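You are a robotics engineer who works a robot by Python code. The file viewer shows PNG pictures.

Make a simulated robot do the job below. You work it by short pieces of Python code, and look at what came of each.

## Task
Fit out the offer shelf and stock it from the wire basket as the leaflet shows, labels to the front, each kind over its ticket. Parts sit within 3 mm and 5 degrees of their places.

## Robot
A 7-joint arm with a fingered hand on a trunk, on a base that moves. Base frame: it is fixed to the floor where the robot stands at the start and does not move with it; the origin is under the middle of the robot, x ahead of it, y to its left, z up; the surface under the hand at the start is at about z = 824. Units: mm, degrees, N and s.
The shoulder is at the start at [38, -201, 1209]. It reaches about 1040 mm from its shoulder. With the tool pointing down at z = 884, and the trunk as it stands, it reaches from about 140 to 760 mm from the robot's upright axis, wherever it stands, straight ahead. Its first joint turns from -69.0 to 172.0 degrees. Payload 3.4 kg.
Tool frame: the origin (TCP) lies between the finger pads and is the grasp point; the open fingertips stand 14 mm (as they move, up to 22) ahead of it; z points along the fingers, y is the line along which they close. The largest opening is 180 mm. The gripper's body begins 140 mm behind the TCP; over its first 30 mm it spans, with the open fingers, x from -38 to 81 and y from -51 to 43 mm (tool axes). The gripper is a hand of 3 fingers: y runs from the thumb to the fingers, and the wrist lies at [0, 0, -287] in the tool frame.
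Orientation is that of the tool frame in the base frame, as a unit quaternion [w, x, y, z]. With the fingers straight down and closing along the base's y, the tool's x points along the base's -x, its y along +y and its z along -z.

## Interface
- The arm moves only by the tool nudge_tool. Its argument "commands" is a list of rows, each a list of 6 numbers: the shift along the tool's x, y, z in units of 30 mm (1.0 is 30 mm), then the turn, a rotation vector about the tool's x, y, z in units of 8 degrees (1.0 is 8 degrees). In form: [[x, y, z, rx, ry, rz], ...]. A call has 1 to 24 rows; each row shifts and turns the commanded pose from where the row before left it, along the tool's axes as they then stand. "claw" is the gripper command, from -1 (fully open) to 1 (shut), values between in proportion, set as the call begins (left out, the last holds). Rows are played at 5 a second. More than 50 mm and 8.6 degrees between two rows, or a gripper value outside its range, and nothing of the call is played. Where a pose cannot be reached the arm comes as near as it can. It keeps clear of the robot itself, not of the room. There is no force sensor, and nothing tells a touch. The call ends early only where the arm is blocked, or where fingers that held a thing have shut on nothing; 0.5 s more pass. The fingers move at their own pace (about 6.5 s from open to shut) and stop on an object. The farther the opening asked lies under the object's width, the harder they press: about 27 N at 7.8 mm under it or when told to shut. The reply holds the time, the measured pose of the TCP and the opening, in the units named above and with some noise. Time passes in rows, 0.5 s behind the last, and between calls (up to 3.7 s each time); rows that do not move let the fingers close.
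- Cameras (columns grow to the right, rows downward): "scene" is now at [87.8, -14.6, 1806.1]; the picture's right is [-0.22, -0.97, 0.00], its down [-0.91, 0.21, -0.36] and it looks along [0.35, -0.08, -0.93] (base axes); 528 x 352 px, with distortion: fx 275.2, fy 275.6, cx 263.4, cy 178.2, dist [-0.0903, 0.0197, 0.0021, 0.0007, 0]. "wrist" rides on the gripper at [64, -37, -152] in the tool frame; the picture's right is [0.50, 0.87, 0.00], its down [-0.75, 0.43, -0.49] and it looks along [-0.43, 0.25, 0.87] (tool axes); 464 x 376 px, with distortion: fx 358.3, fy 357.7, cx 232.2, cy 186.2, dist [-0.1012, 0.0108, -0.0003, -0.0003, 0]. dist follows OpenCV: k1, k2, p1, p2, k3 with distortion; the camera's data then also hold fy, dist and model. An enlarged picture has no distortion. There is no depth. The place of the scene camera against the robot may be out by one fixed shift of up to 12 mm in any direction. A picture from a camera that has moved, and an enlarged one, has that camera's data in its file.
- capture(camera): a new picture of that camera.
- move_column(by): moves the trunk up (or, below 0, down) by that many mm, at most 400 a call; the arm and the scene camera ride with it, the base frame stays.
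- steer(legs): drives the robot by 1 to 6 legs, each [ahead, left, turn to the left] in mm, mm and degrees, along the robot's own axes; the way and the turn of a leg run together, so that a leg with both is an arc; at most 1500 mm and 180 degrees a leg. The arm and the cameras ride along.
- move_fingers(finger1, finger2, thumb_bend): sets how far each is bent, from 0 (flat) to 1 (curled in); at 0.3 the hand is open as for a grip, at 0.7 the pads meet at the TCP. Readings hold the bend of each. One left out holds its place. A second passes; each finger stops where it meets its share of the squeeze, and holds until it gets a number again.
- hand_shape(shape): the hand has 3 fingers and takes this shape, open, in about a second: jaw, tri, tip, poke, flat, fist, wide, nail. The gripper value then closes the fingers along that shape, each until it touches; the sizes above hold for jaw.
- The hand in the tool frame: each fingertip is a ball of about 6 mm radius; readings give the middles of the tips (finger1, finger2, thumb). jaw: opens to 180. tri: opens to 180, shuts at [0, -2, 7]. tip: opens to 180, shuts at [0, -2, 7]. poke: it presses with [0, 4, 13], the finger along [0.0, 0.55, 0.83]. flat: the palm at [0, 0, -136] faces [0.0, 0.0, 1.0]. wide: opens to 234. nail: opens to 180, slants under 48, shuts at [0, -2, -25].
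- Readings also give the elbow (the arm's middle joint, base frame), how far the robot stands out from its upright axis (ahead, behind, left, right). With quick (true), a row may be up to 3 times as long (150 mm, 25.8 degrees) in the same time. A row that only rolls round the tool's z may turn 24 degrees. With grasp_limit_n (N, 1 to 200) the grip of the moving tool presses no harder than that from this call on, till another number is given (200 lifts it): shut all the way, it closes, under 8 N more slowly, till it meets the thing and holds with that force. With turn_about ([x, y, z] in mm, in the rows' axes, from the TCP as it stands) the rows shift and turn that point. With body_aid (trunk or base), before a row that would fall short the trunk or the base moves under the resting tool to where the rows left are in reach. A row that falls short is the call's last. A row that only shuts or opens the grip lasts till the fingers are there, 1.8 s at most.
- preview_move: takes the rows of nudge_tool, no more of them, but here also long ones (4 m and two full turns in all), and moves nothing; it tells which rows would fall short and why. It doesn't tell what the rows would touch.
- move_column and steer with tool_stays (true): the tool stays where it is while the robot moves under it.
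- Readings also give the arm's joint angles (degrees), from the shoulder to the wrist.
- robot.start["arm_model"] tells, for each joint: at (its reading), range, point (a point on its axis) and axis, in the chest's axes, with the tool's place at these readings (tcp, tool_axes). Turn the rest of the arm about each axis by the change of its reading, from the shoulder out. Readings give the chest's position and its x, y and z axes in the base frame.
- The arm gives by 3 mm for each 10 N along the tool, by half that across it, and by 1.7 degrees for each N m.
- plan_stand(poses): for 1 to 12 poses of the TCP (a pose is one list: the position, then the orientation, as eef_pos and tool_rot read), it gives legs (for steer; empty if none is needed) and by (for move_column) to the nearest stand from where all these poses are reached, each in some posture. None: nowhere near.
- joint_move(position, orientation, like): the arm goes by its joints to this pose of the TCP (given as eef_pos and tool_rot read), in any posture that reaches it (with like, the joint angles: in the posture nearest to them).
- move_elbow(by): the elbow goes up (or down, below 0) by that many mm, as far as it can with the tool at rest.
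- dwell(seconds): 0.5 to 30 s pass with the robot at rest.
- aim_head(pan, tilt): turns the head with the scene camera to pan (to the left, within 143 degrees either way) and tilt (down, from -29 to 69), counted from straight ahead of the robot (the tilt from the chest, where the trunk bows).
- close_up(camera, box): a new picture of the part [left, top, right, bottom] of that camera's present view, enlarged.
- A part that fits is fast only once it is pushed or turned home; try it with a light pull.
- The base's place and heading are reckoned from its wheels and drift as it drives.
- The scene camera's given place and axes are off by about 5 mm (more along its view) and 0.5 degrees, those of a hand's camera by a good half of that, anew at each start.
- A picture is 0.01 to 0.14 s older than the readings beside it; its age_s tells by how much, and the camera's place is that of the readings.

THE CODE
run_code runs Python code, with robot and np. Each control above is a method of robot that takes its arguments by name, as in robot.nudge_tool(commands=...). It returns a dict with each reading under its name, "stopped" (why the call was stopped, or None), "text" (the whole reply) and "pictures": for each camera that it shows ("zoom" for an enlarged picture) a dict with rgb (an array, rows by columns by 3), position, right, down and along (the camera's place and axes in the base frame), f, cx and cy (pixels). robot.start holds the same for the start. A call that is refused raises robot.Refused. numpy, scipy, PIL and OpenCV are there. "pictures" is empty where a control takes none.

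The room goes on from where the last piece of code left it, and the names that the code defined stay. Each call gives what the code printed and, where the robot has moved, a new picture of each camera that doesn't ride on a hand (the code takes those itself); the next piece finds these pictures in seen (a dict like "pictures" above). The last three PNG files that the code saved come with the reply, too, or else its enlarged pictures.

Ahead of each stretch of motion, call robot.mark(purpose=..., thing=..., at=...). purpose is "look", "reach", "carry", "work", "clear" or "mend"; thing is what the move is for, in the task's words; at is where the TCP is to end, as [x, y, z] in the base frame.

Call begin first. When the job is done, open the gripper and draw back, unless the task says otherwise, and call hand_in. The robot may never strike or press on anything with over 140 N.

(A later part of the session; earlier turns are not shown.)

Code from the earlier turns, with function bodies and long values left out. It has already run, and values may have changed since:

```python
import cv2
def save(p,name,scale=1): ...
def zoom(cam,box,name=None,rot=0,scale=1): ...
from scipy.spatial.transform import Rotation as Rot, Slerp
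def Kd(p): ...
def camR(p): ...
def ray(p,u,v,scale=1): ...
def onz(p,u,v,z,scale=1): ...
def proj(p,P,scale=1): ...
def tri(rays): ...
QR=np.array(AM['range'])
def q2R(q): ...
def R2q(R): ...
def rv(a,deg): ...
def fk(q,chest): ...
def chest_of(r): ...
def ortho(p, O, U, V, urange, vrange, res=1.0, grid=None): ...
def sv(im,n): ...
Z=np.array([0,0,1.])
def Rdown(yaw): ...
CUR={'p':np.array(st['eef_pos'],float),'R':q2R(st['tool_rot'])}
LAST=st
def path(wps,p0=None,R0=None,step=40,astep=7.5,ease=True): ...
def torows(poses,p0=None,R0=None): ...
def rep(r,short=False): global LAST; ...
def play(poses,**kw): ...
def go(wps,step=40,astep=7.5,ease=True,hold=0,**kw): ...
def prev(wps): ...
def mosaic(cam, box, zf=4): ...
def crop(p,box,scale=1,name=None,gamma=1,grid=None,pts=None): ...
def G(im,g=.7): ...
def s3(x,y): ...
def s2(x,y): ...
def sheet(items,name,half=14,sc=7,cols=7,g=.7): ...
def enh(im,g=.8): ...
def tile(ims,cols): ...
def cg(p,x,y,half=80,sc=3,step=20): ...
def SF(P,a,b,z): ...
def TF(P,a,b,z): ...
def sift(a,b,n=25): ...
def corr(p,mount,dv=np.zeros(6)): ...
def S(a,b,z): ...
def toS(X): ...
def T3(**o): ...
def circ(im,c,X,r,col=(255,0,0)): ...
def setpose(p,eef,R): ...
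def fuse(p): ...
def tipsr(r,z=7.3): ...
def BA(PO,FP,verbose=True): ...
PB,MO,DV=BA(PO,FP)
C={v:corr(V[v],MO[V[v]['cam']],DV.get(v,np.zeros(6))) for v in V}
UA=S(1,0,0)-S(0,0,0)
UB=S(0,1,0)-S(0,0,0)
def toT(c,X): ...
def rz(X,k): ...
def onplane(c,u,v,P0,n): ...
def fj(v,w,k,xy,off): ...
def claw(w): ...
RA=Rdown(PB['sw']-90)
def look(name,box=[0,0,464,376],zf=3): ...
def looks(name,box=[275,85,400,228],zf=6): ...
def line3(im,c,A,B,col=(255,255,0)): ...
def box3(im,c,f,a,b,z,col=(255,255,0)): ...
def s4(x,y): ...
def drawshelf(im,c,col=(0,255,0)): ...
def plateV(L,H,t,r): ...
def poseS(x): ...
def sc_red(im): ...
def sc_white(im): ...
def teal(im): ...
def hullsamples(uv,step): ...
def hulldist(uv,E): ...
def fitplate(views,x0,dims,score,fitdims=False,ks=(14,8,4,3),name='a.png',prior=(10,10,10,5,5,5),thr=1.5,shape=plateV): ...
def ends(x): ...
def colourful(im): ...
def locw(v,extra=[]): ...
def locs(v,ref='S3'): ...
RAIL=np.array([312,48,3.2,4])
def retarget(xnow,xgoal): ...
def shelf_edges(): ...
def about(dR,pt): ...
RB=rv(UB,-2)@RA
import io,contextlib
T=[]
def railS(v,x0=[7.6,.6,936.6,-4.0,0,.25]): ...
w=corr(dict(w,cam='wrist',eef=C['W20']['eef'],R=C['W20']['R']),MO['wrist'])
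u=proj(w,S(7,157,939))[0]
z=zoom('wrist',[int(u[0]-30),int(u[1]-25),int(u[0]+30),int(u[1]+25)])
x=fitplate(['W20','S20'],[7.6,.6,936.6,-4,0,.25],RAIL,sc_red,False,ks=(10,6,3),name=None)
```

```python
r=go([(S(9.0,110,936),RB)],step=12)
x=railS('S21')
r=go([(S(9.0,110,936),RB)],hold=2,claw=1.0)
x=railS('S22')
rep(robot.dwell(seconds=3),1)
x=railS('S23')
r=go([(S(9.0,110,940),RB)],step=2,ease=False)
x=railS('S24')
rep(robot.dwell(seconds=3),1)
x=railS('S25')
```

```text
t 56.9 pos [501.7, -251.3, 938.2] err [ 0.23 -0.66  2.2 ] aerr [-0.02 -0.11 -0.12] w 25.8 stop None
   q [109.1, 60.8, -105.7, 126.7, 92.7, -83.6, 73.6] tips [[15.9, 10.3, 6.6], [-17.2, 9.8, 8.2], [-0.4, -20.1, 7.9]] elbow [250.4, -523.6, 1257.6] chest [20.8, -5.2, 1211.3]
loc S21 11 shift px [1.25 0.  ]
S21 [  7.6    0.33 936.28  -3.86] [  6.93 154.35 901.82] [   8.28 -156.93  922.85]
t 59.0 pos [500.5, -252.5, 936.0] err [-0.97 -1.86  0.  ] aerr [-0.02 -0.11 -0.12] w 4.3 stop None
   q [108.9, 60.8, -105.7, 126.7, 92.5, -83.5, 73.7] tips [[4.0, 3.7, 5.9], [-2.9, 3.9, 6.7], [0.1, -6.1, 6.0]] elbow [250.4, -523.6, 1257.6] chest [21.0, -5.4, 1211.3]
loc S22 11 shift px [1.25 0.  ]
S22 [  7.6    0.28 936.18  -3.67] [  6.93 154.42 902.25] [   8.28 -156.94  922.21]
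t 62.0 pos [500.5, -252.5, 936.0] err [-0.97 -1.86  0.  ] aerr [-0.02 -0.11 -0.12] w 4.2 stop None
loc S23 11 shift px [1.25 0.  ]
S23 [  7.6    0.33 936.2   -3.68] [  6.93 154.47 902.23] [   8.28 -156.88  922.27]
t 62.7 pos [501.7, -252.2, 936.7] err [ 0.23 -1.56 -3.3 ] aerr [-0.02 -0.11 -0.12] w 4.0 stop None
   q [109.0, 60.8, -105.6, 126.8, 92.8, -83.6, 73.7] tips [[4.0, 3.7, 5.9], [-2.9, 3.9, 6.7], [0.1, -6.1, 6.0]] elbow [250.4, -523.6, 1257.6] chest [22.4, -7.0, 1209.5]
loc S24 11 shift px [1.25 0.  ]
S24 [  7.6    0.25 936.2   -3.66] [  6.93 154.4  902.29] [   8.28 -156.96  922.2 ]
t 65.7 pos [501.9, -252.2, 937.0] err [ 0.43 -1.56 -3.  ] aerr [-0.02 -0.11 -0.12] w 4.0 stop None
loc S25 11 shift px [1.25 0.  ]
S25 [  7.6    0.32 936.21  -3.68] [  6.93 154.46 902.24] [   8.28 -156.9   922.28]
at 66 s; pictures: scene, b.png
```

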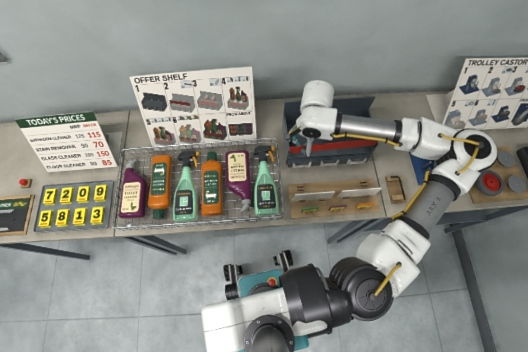

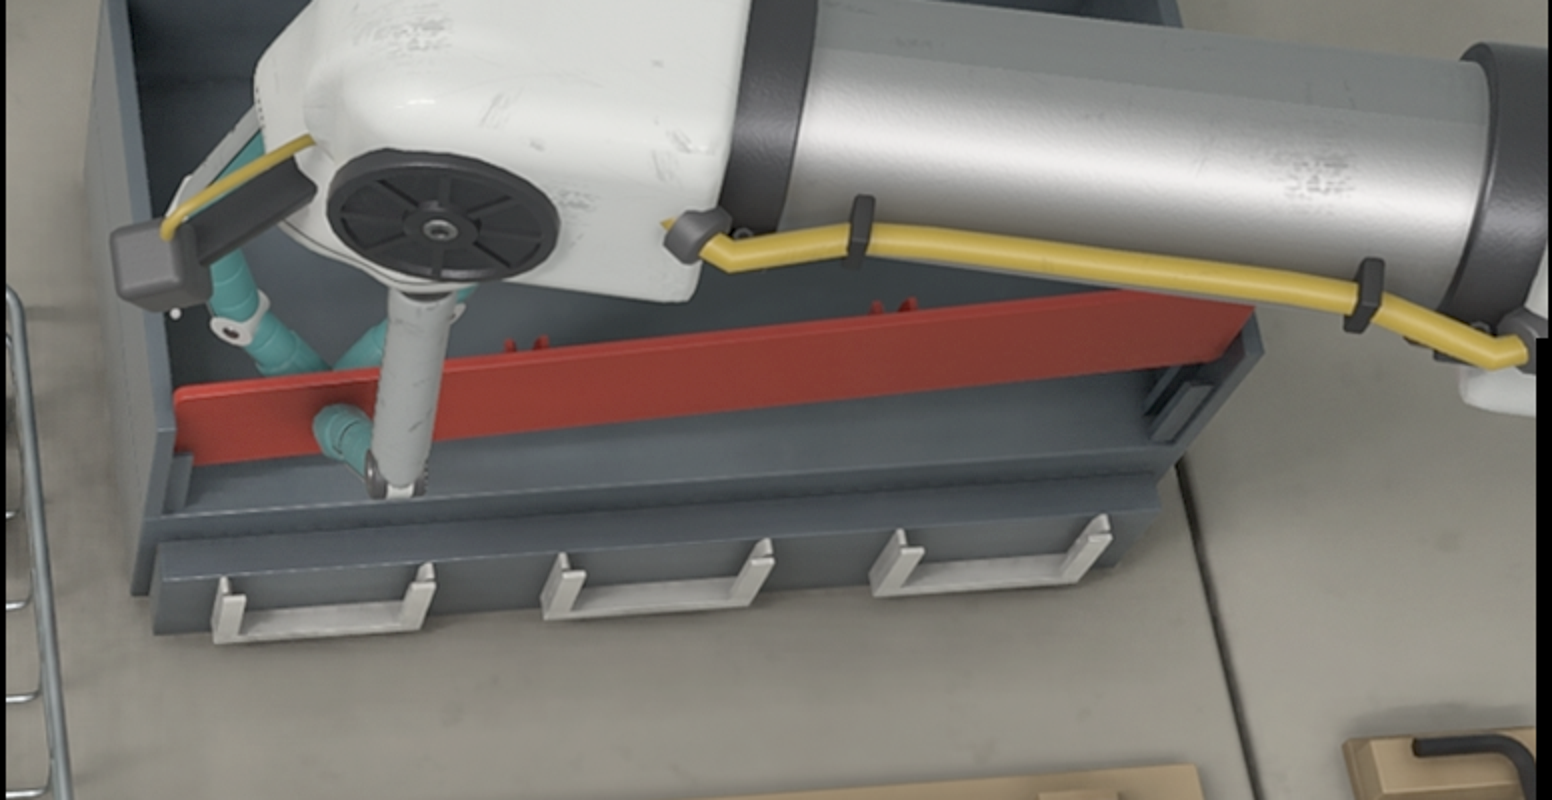

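```python
r=go([(S(9.0,110,936),RB)],step=4,ease=False,claw=claw(9))
x=railS('S26')
rep(robot.dwell(seconds=2),0)
x=railS('S27')
```

```text
t 66.6 pos [502.3, -250.6, 937.0] err [0.83 0.04 1.  ] aerr [-0.02 -0.11 -0.12] w 9.1 stop None
   q [108.9, 60.6, -105.4, 126.6, 92.6, -83.6, 73.7] tips [[6.1, 4.9, 6.4], [-4.6, 5.1, 6.0], [0.3, -9.9, 5.9]] elbow [247.2, -522.6, 1259.5] chest [21.1, -5.3, 1209.4]
loc S26 11 shift px [1.25 0.  ]
S26 [  7.6    0.27 936.2   -3.66] [  6.93 154.42 902.29] [   8.28 -156.94  922.2 ]
t 68.6 pos [501.8, -250.8, 936.5] err [ 0.33 -0.16  0.5 ] aerr [ 0.07 -0.04 -0.28] w 8.6 stop None
   q [108.9, 60.6, -105.5, 126.6, 92.7, -83.6, 73.7] tips [[6.1, 4.9, 6.4], [-4.6, 5.1, 6.0], [-0.3, -9.3, 6.4]] elbow [247.2, -522.6, 1259.5] chest [21.0, -5.0, 1209.3]
loc S27 11 shift px [1.25 0.  ]
S27 [  7.6    0.32 936.17  -3.67] [  6.93 154.46 902.22] [   8.28 -156.9   922.22]
at 69 s; pictures: scene, b.png
```

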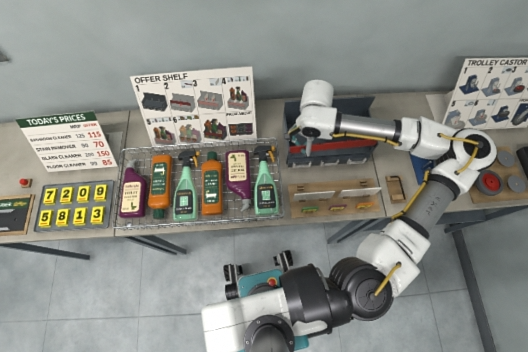

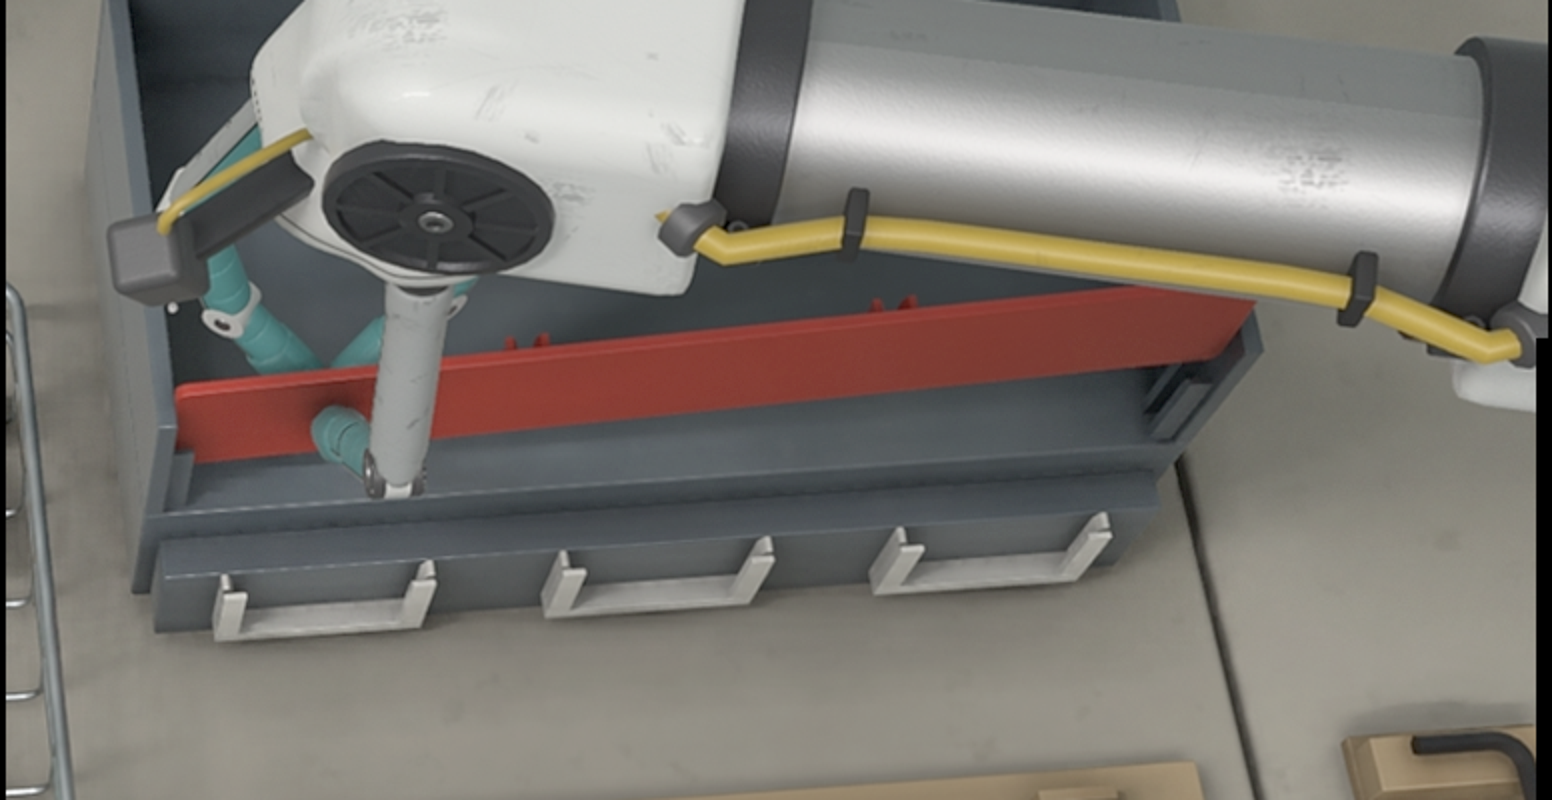

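```python
r=go([(S(9.0,110,936),RB)],step=4,ease=False,claw=claw(18))
x=railS('S28')
rep(robot.dwell(seconds=1.5),1)
x=railS('S29')
r=go([(S(16.5,110,936),RB)],step=4,ease=False)
x=railS('S30')
rep(robot.dwell(seconds=1.5),1)
x=railS('S31')
```

```text
t 69.5 pos [501.9, -251.0, 937.5] err [ 0.43 -0.36  1.5 ] aerr [ 0.07 -0.04 -0.28] w 18.5 stop None
   q [108.9, 60.6, -105.5, 126.6, 92.7, -83.6, 73.7] tips [[13.4, 7.2, 7.2], [-12.6, 8.0, 7.5], [-0.4, -14.8, 7.0]] elbow [247.2, -522.6, 1259.5] chest [21.1, -5.0, 1209.3]
loc S28 11 shift px [1.25 0.  ]
S28 [  7.6    0.37 936.12  -3.66] [  6.93 154.52 902.2 ] [   8.29 -156.84  922.14]
t 71.0 pos [502.0, -251.0, 937.5] err [ 0.53 -0.36  1.5 ] aerr [ 0.07 -0.04 -0.28] w 18.4 stop None
loc S29 11 shift px [1.25 0.  ]
S29 [  7.6    0.27 936.15  -3.67] [  6.93 154.41 902.2 ] [   8.28 -156.95  922.19]
t 71.7 pos [507.8, -251.9, 938.0] err [-1.09 -0.13  2.  ] aerr [ 0.07 -0.04 -0.28] w 18.9 stop None
   q [108.7, 60.1, -105.3, 125.2, 92.9, -83.6, 72.9] tips [[13.4, 7.2, 7.2], [-12.6, 8.0, 7.5], [-0.8, -16.3, 7.1]] elbow [249.4, -517.5, 1261.5] chest [21.0, -5.0, 1209.3]
loc S30 11 shift px [1. 0.]
S30 [  7.6    0.33 936.16  -3.53] [  7.41 154.56 902.62] [   8.49 -156.85  921.8 ]
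t 73.2 pos [507.8, -252.0, 937.9] err [-1.09 -0.23  1.9 ] aerr [ 0.07 -0.04 -0.28] w 17.5 stop None
loc S31 11 shift px [1.25 0.  ]
S31 [  7.6    0.34 936.15  -3.54] [  7.44 154.56 902.57] [   8.5  -156.85  921.83]
at 73 s; pictures: scene, b.png
```

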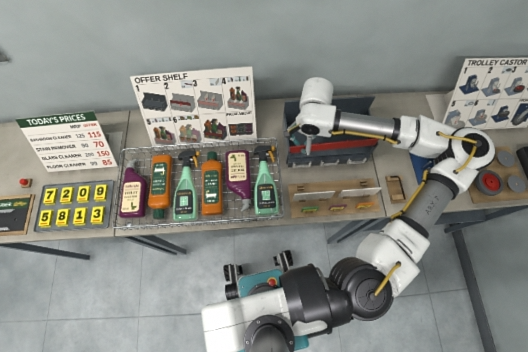

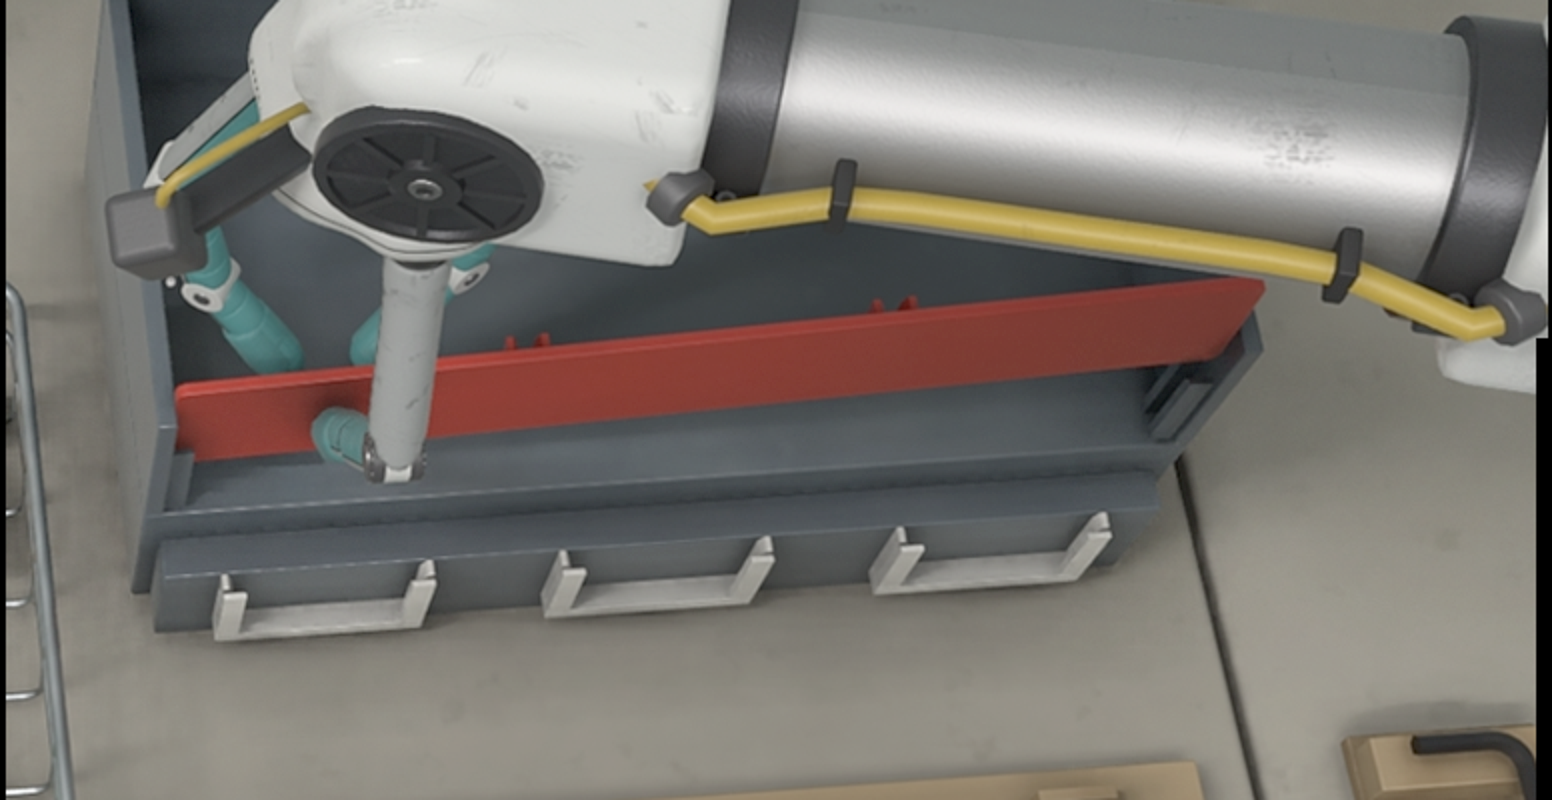

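```python
robot.mark(purpose='mend',thing='front rail of the offer shelf',at=list(S(7.3,-120,968)))
r=go([(S(11,110,945),RB),(S(10,106,975),RA),(S(8,70,990),RA)],step=20)
r=go([(S(7.3,-105,994),RA),(S(7.3,-120,988),RA)],step=28,claw=1.0)
x=railS('S32')
r=go([(S(7.3,-120,968),RA)],step=10,ease=False)
x=railS('S33',[7.6,.6,936+(r['eef_pos'][2]-979)*.7,-3,0,.25])
```

```text
t 74.7 pos [494.9, -289.9, 991.3] err [0.43 0.14 1.3 ] aerr [ 0.31 -0.19 -0.28] w 17.0 stop None
   q [114.0, 64.7, -102.3, 123.8, 100.5, -90.3, 67.0] tips [[13.4, 7.2, 7.2], [-12.6, 8.0, 7.5], [-0.1, -14.7, 6.6]] elbow [219.8, -534.1, 1272.0] chest [20.4, -6.3, 1212.5]
t 76.9 pos [465.5, -478.5, 989.6] err [ 0.26 -0.72  1.6 ] aerr [-0.01 -0.16 -0.12] w 0.0 stop None
   q [111.8, 82.9, -99.0, 115.5, 95.7, -97.5, 41.6] tips [[5.1, 2.5, 7.7], [-5.4, 2.6, 7.7], [-0.9, -5.2, 6.5]] elbow [113.3, -578.6, 1231.7] chest [20.0, -8.0, 1211.6]
loc S32 11 shift px [1. 0.]
S32 [  7.6    0.31 935.99  -3.57] [  7.59 154.51 902.33] [   8.56 -156.88  921.76]
t 77.9 pos [467.5, -476.5, 979.6] err [ 2.26  1.28 11.6 ] aerr [-0.37 -0.62 -0.12] w 0.4 stop None
   q [110.2, 83.0, -99.2, 115.5, 94.3, -95.6, 41.3] tips [[5.3, 1.9, 6.9], [-4.4, 1.7, 6.4], [0.3, -5.7, 7.1]] elbow [117.2, -578.5, 1229.7] chest [17.3, -4.5, 1212.6]
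loc S33 11 shift px [1.25 0.  ]
S33 [  7.6    0.23 935.75  -3.44] [  7.82 154.51 902.44] [   8.67 -156.93  921.17]
at 78 s; pictures: scene, b.png
```

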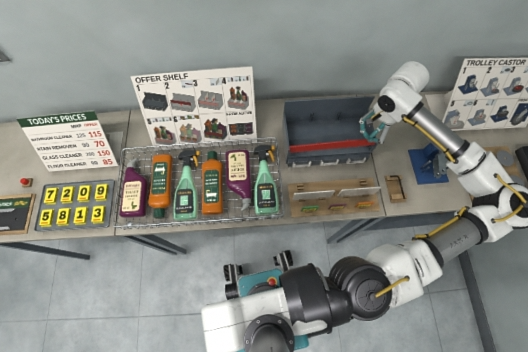

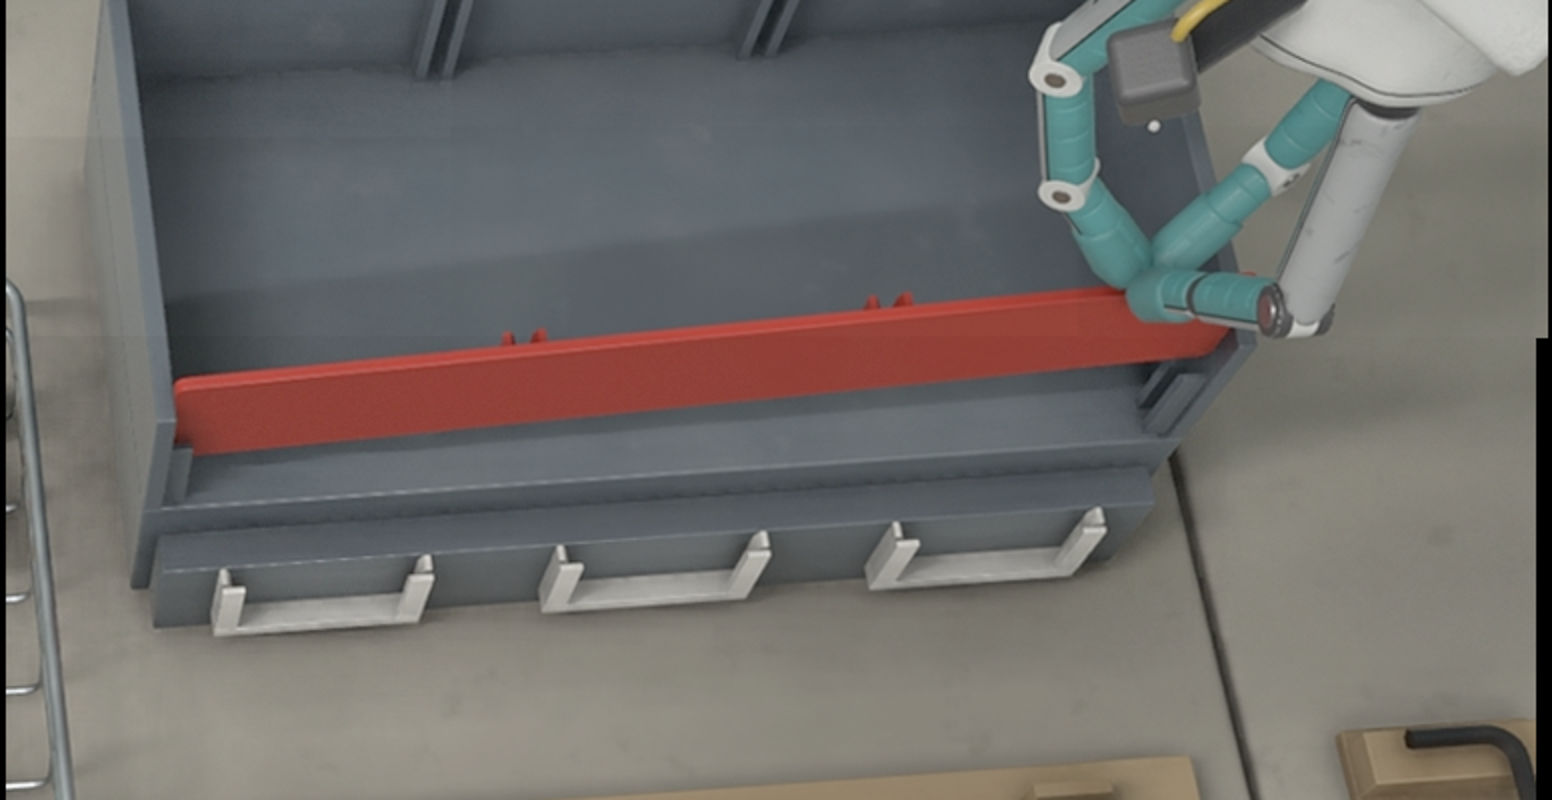

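```python
def taps(n,b,zc,up=5,dn=9,a=7.3):
    ps=[]
    for i in range(n): ps+=[(S(a,b,zc+up),RA),(S(a,b,zc+up),RA),(S(a,b,zc-2),RA),(S(a,b,zc-dn),RA)]
    return play(ps)
r=taps(4,-120,978.5)
x=railS('S34',[7.6,.6,936+(r['eef_pos'][2]-979)*.7,-3,0,.25])
```

```text
t 81.6 pos [465.8, -476.9, 970.3] err [0.56 0.88 0.8 ] aerr [ 0.07 -0.09 -0.12] w 0.4 stop None
   q [107.5, 83.3, -97.2, 116.2, 94.1, -95.5, 41.7] tips [[5.3, 1.9, 6.9], [-5.0, 3.7, 6.7], [0.3, -5.7, 7.1]] elbow [114.7, -579.2, 1227.8] chest [19.7, -7.6, 1211.1]
loc S34 11 shift px [1. 0.]
S34 [  7.6    2.08 904.87   0.63] [  6.67 158.33 882.59] [   7.99 -153.65  879.15]
at 82 s; pictures: scene, b.png
```

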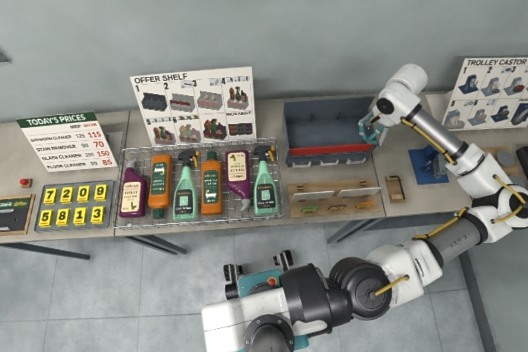

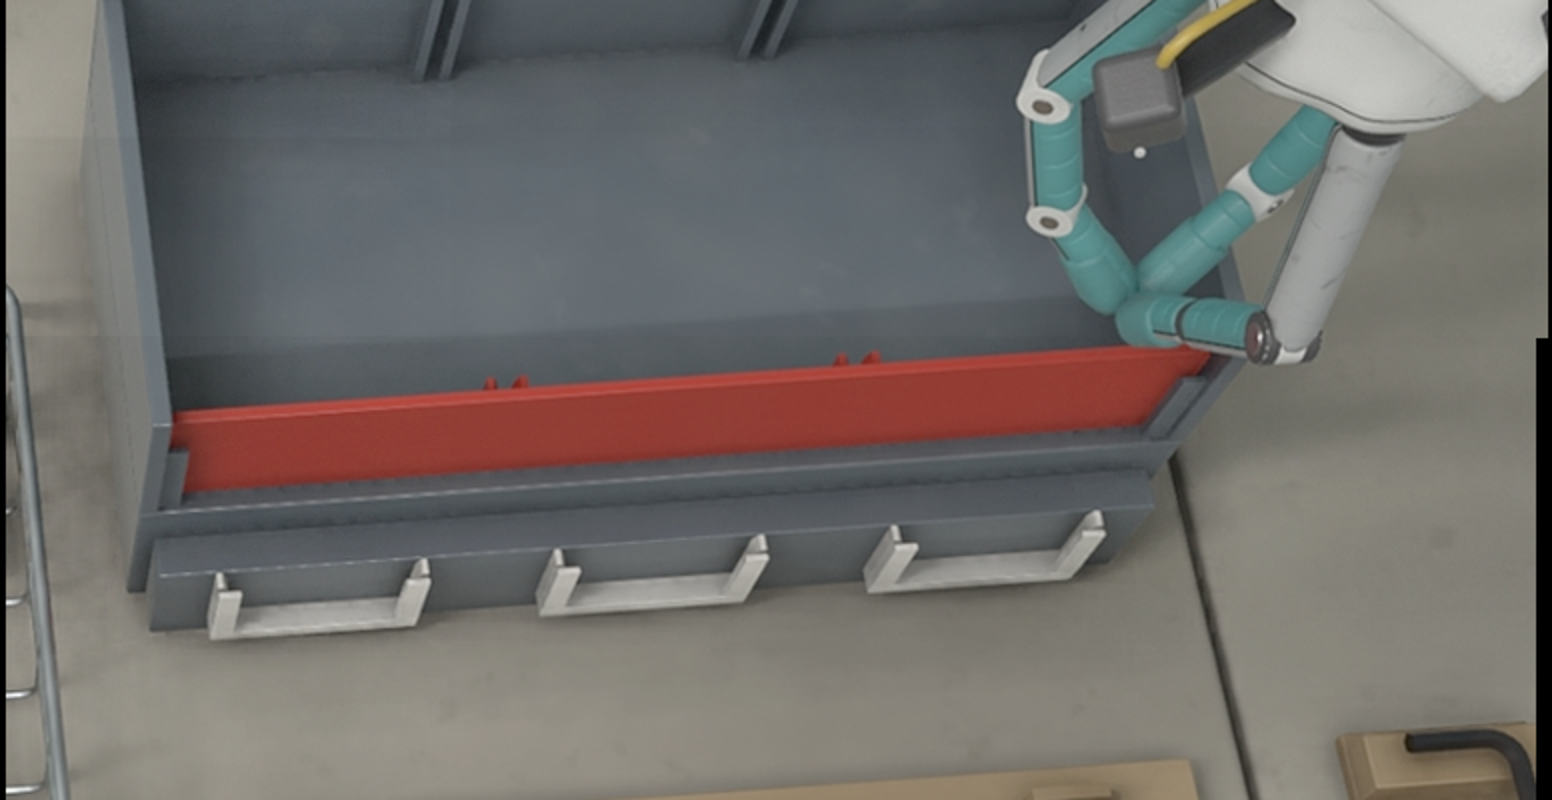

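```python
look('W34')
x=fitplate(['W34','S34'],[8,0,904,0,0,0],RAIL,sc_red,False,ks=(10,6,3),name=None,prior=(3,.5,3,1,3,1));ends(x)
im=G(C['W34']['rgb']).copy();drawshelf(im,C['W34']);sv(im,'b.png')
xd2=fitplate(['W2','W3','S2','S34','W6','W5'],[-150.6,-82,865,0,0,0],[142,75,3.2,4],sc_white,True,ks=(8,5,3),name='a.png')
xd1=fitplate(['W2','W3','S2','S34','W4','W5'],[-150.6,82,865,0,0,0],[142,75,3.2,4],sc_white,True,ks=(8,5,3),name=None)
```

```text
pose [  7.01   1.42 906.08   0.2    0.83   0.04] dims [312.   48.    3.2   4. ] n [178, 355] med [0.15, 0.21]
end 1 bottom [  6.57 157.5  882.64] top [  7.26 157.33 930.63]
end -1 bottom [   6.75 -154.5   881.52] top [   7.45 -154.67  929.52]
pose [-150.72  -83.16  864.31    0.07   -0.29   -0.06] dims [141.12  76.47   4.     3.  ] n [152, 191, 188, 174, 73, 120] med [0.5, 0.49, 0.45, 0.33, 0.25, 0.29]
pose [-150.66   83.42  865.31    1.03   -0.17    0.06] dims [141.93  71.96   4.17   2.22] n [156, 70, 156, 171, 99, 120] med [0.39, 0.66, 0.53, 0.45, 1.86, 0.34]
at 82 s; pictures: b.png
```

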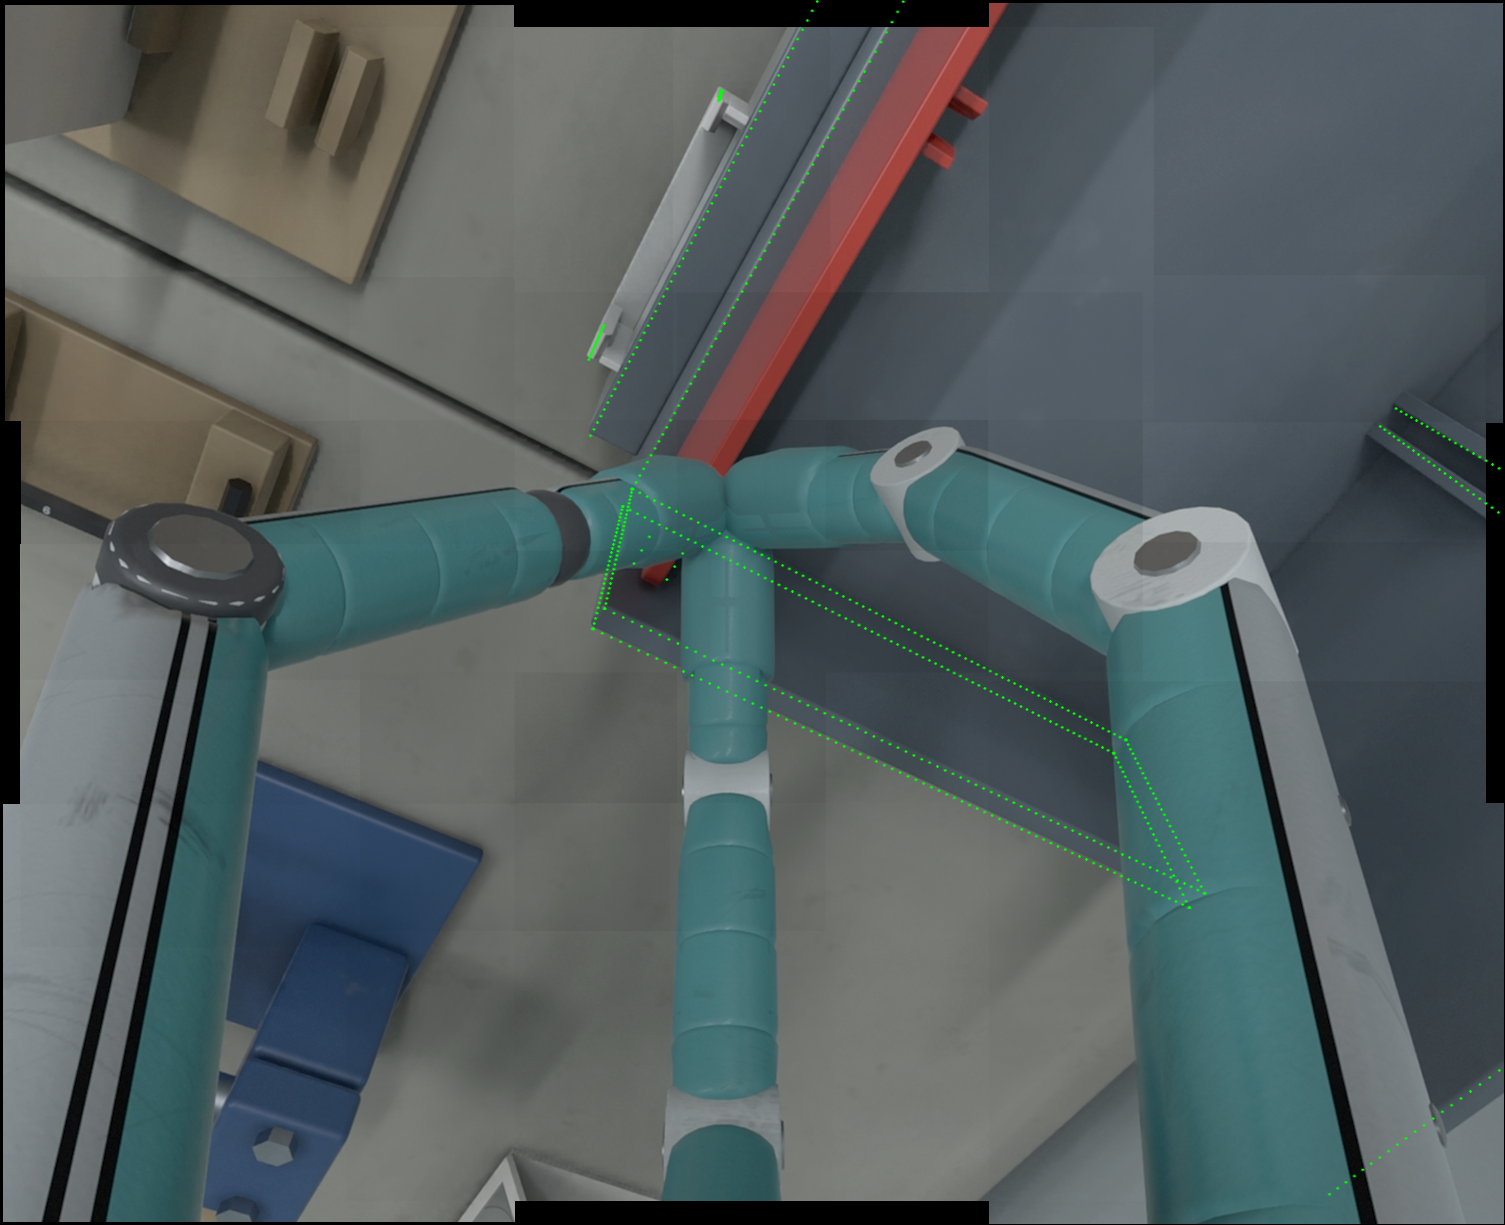

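```python
def ik(p,R,q,chest,it=30,null=0.05):
    q=np.array(q,float);mid=QR.mean(1);hw=(QR[:,1]-QR[:,0])/2
    for k in range(it):
        t,Rt,pts,axs=fk(q,chest);e=np.r_[p-t,300*Rot.from_matrix(R@Rt.T).as_rotvec()]
        J=np.vstack([np.cross(axs,t-pts).T,300*axs.T]);Ji=J.T@np.linalg.inv(J@J.T+25*np.eye(6))
        g=-((q-mid)/hw)**5
        dq=Ji@e+(null if k<it-6 else 0)*(np.eye(7)-Ji@J)@g;dq*=min(1,.3/(np.abs(dq).max()+1e-9))
        q=np.clip(q+np.degrees(dq),QR[:,0],QR[:,1])
    t,Rt,pts,axs=fk(q,chest);return q,np.linalg.norm(np.r_[p-t,300*Rot.from_matrix(R@Rt.T).as_rotvec()]),pts
def simpath(wps,q,chest,p0,R0,null=.05):
    for n,p,R in wps:
        worst=0
        for pp,RR in path([(p,R)],p0,R0,step=60,astep=12,ease=False):
            q,e,pts=ik(pp,RR,q,chest,12,null);worst=max(worst,e)
        print('%-10s'%n,q.round(0),'err %.1f worst %.1f'%(e,worst),'elbow',toS(pts[3]).round(0));p0,R0=p,R
    return q
RH=np.stack([-Z,UB,UA],1);SW=PB['sw']
ch=chest_of(LAST)
seq=[('div2',S(-150,-83,897),RA),('ins2',S(82,-53,950),Rdown(SW)),('div1',S(-150,83,897),RA),('ins1',S(82,53,950),Rdown(SW)),
('up',S(-80,150,1050),Rdown(SW+60)),('P2',S(-60,335,855),Rdown(SW+180)),('up',S(-60,330,1100),Rdown(SW+100)),('up',S(-30,200,1130),Rdown(SW+20)),('Prear',S(108,-85,1000),RH),
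('G2',S(-115,240,855),Rdown(SW)),('Grear',S(108,20,1000),RH),('O1',S(-50,635,855),Rdown(SW+179)),('up',S(-60,500,1100),Rdown(SW+90)),('Ofront',S(41,120,1000),RH),('P1',S(-100,780,855),Rdown(SW)),('Pfront',S(41,-85,1000),RH),('tick',S(-195,100,875),RA),('tins',S(-18,0,880),rv(UB,-25)@RA)]
for d in([-55,150,0],):
    print(d);simpath(seq,LAST['joint angles'],(ch[0]+d,ch[1]),CUR['p'],CUR['R'])
sv(ortho(C['B2'],S(0,0,851),UB,UA,(850,150),(110,-260),2.2,20),'a.png')
```

```text
[-55, 150, 0]
div2       [ 98. 100. -98. 119.  87. -88.  28.] err 0.0 worst 0.0 elbow [-509. -163. 1200.]
ins2       [ 97.  63. -90.  73.  90. -93. -71.] err 0.0 worst 0.0 elbow [-286.  -73. 1219.]
div1       [ 89.  88. -90. 134.  87. -87.  55.] err 0.0 worst 0.0 elbow [-434. -151. 1204.]
ins1       [ 94.  60. -87.  84.  90. -94. -57.] err 0.0 worst 0.0 elbow [-269.  -58. 1212.]
up         [ 106.   71.  -83.  121.  103. -104.  -89.] err 0.0 worst 0.0 elbow [-331. -104. 1245.]
P2         [  95.   47. -103.  119.   85.  -79. -172.] err 91.2 worst 91.2 elbow [-214.    7. 1210.]
up         [ 118.   46.  -92.  113.  112.  -98. -113.] err 0.0 worst 33.0 elbow [-234.   11. 1327.]
up         [ 126.   57. -100.  107.  112. -102.  -51.] err 0.0 worst 0.0 elbow [-289.  -48. 1333.]
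Prear      [ 170.  141. -147.   92.  -85.   14.   36.] err 56.9 worst 56.9 elbow [-535.  -37.  923.]
G2         [ 111.   59. -124.  110.  -87.   70.  146.] err 0.0 worst 51.9 elbow [-273.  -57. 1260.]
Grear      [ 158.  109. -147.  122. -164.   31.  172.] err 172.2 worst 172.2 elbow [-502. -145. 1096.]
O1         [ 131.  -23. -147.   70. -164.  -51.  134.] err 212.4 worst 244.2 elbow [-272.  429. 1402.]
up         [ 167.  -23. -147.   92. -153.  -64.  172.] err 309.2 worst 309.2 elbow [-439.  403. 1537.]
Ofront     [ 132.   97. -147.  144. -164.   56.  172.] err 225.5 worst 325.2 elbow [-484. -158. 1167.]
P1         [  77.  -23.  -65.   35. -125.   95.  152.] err 0.0 worst 208.9 elbow [-232.  448. 1128.]
Pfront     [ 141.  125. -138.  108. -157.    3.  131.] err 0.0 worst 108.3 elbow [-602. -119. 1042.]
tick       [ 170.  122. -147.  123. -116.  115.  172.] err 168.6 worst 168.6 elbow [-502. -110. 1015.]
tins       [ 170.  128. -147.  106. -128.   98.  172.] err 137.2 worst 173.1 elbow [-513.  -89.  982.]
at 82 s; pictures: a.png
```

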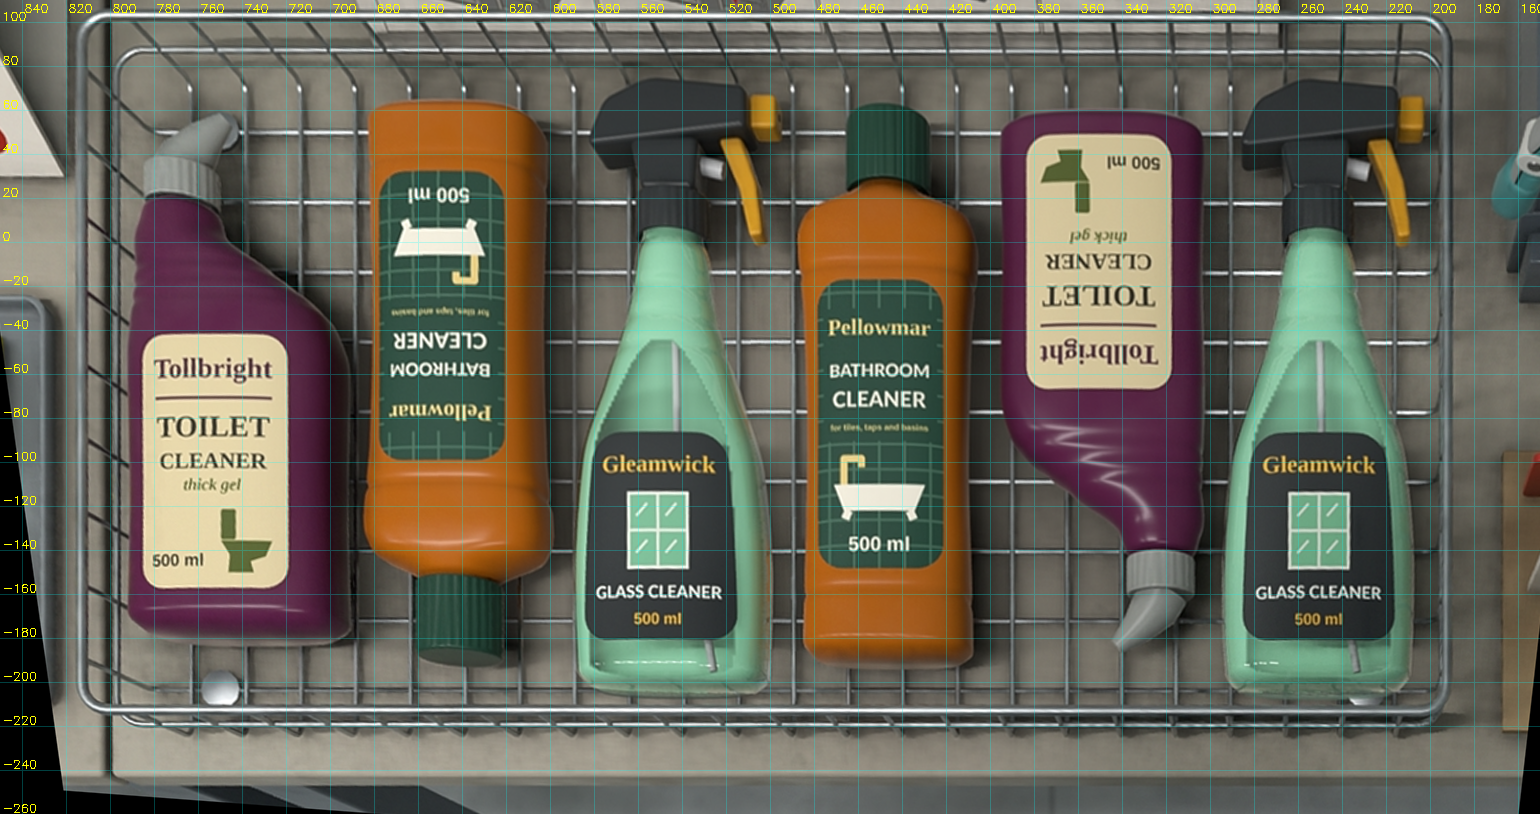

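```python
rng=np.random.default_rng(0)
def sols(p,R,chest,n=80):
    out=[]
    for i in range(n):
        q,e,pts=ik(p,R,rng.uniform(QR[:,0],QR[:,1]),chest,40,0)
        if e<.5 and all(np.abs(q-o[0]).max()>22 for o in out): out.append((q,toS(pts[3])))
    return sorted(out,key=lambda o:(np.sign(o[0][5]),o[1][2]))
chest=(ch[0]+[-55,150,0],ch[1]);print('shoulder',toS(chest[0]+[16,-200,0]))
for n,p,R in[('Prear',S(108,-85,1000),RH),('Ofront',S(41,120,1000),RH),('P2',S(-60,335,855),Rdown(SW+180)),('O1',S(-50,635,855),Rdown(SW+180)),('P1',S(-70,770,855),Rdown(SW))]:
    print(n)
    for q,e in sols(p,R,chest): print('  ',q.round(0),e.round(0))
```

```text
shoulder [-534.86  222.63 1211.1 ]
Prear
   [  20.    7.   48.  112.   49.  -56. -133.] [-394.  174.  853.]
   [ -8.  37.  22. 109.  28. -17. -78.] [-527.  -21.  909.]
   [-12.  43.  17. 104.   6. -10. -51.] [-535.  -49.  934.]
   [-13.  46.  16.  98. -27.  -4. -15.] [-535.  -65.  951.]
   [  65.   -5.   87.  108.   27.  -92. -172.] [-197.  279. 1031.]
   [ -22.   60.   26.   95. -131.   -0.  103.] [-534. -121. 1032.]
   [ 81.  -1. 101. 106.  14. -98. 172.] [-160.  257. 1123.]
   [-60.  85.  32.  92. -80. -33.  78.] [-482. -159. 1174.]
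   [ 118.   95. -147.   92.  -80.  -33.   78.] [-481. -159. 1176.]
   [  84.   93. -116.   92.  -78.  -36.   79.] [-471. -158. 1192.]
   [ 41.  93. -75.  92. -76. -38.  80.] [-464. -157. 1203.]
   [ 11.  94. -47.  92. -75. -40.  81.] [-456. -156. 1214.]
   [101.  11. 120. 102.  -8. -99. 147.] [-153.  179. 1246.]
   [-38. 117. -24.  93. -59. -63.  94.] [-355. -104. 1311.]
   [127.  40. 145.  96. -42. -82. 111.] [-250.   -2. 1342.]
   [  27.    4.   65.   93. -120.   62.   19.] [-361.  192.  866.]
   [  2.  27.  38.  92. -99.  30.  35.] [-489.   39.  873.]
   [-12.  45.  22.  92. -71.   6.  28.] [-531.  -60.  946.]
   [  81.   -1.  120.  100. -164.   97.  -27.] [-164.  259. 1109.]
   [ -44.   77.   31.  111.  139.   25. -151.] [-511. -157. 1139.]
   [ -66.   83.   47.  111.  134.   32. -140.] [-491. -160. 1178.]
   [   2.   97.  -32.  112.  131.   44. -127.] [-449. -153. 1239.]
   [ -40.  124.  -16.  111.  136.   70. -104.] [-324.  -75. 1337.]
   [-57. 147. -24. 109. 149.  88. -82.] [-216.   47. 1339.]
Ofront
   [ -8.  10.   9. 131.  -3. -31. -76.] [-567.  144.  833.]
   [   4.  -14.   25.  135.   23.  -47. -120.] [-511.  308.  834.]
   [-11.  20.   5. 128. -18. -28. -53.] [-573.   81.  852.]
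   [-15.  34.   0. 124. -36. -29. -24.] [-568.    1.  895.]
   [-15.  67. -16. 122. -53. -47.  20.] [-502. -126. 1046.]
   [  8.  81. -46. 122. -52. -58.  34.] [-450. -145. 1127.]
   [ 29.  84. -69. 122. -52. -61.  37.] [-437. -146. 1146.]
   [  91.   83. -135.  122.  -51.  -66.   42.] [-409. -142. 1182.]
   [-66. 102.  19. 122. -49. -70.  47.] [-386. -134. 1210.]
   [  98.  -23.  124.  134.   13. -104.  153.] [-193.  401. 1225.]
   [-52. 124.  -8. 124. -42. -86.  65.] [-297.  -67. 1302.]
   [  -4.    2.   33.  123. -134.   34.   56.] [-552.  187.  825.]
   [  14.  -23.   53.  122. -127.   55.   22.] [-467.  363.  856.]
   [-18.  55.  13. 134. 164.  40. 158.] [-538.  -99.  995.]
   [  12.   84.  -34.  137.  150.   61. -166.] [-443. -148. 1152.]
   [  40.   85.  -64.  137.  149.   63. -163.] [-431. -147. 1168.]
   [  91.   84. -117.  137.  149.   66. -159.] [-413. -144. 1190.]
P2
   [  51.   36.  -48.  118.   64. -115.  162.] [-254.   54. 1005.]
   [ 105.   45. -116.  119.   89.  -71.  171.] [-210.   18. 1256.]
   [-66. 139.  54. 119.  94. -63. 171.] [-208.   37. 1299.]
   [  51.   35.  -38.   98. -123.  115.  -41.] [-247.   62. 1008.]
   [  65.   43.  -61.   97. -109.  102.  -34.] [-228.   26. 1081.]
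   [ 110.   41. -124.   96.  -79.   66.  -32.] [-203.   38. 1279.]
   [-59. 146.  38.  97. -68.  55. -36.] [-203.   73. 1338.]
O1
   [  59.   -6.  -56.   81.   46. -115.  165.] [-223.  338. 1013.]
   [  76.    1.  -70.   61. -115.   98.  -26.] [-172.  301. 1104.]
   [ 88.   2. -93.  60. -93.  85. -23.] [-157.  296. 1175.]
   [ 108.   -4. -131.   62.  -54.   63.  -29.] [-173.  331. 1287.]
P1
   [ 75. -22. -74.  53.  63. -97. -11.] [-232.  441. 1112.]
   [  82.  -23.  -74.   28. -113.   90.  148.] [-228.  450. 1153.]
   [ 89. -23. -98.  27. -87.  84. 149.] [-225.  451. 1179.]
at 82 s; pictures: none, as the robot has not moved
```

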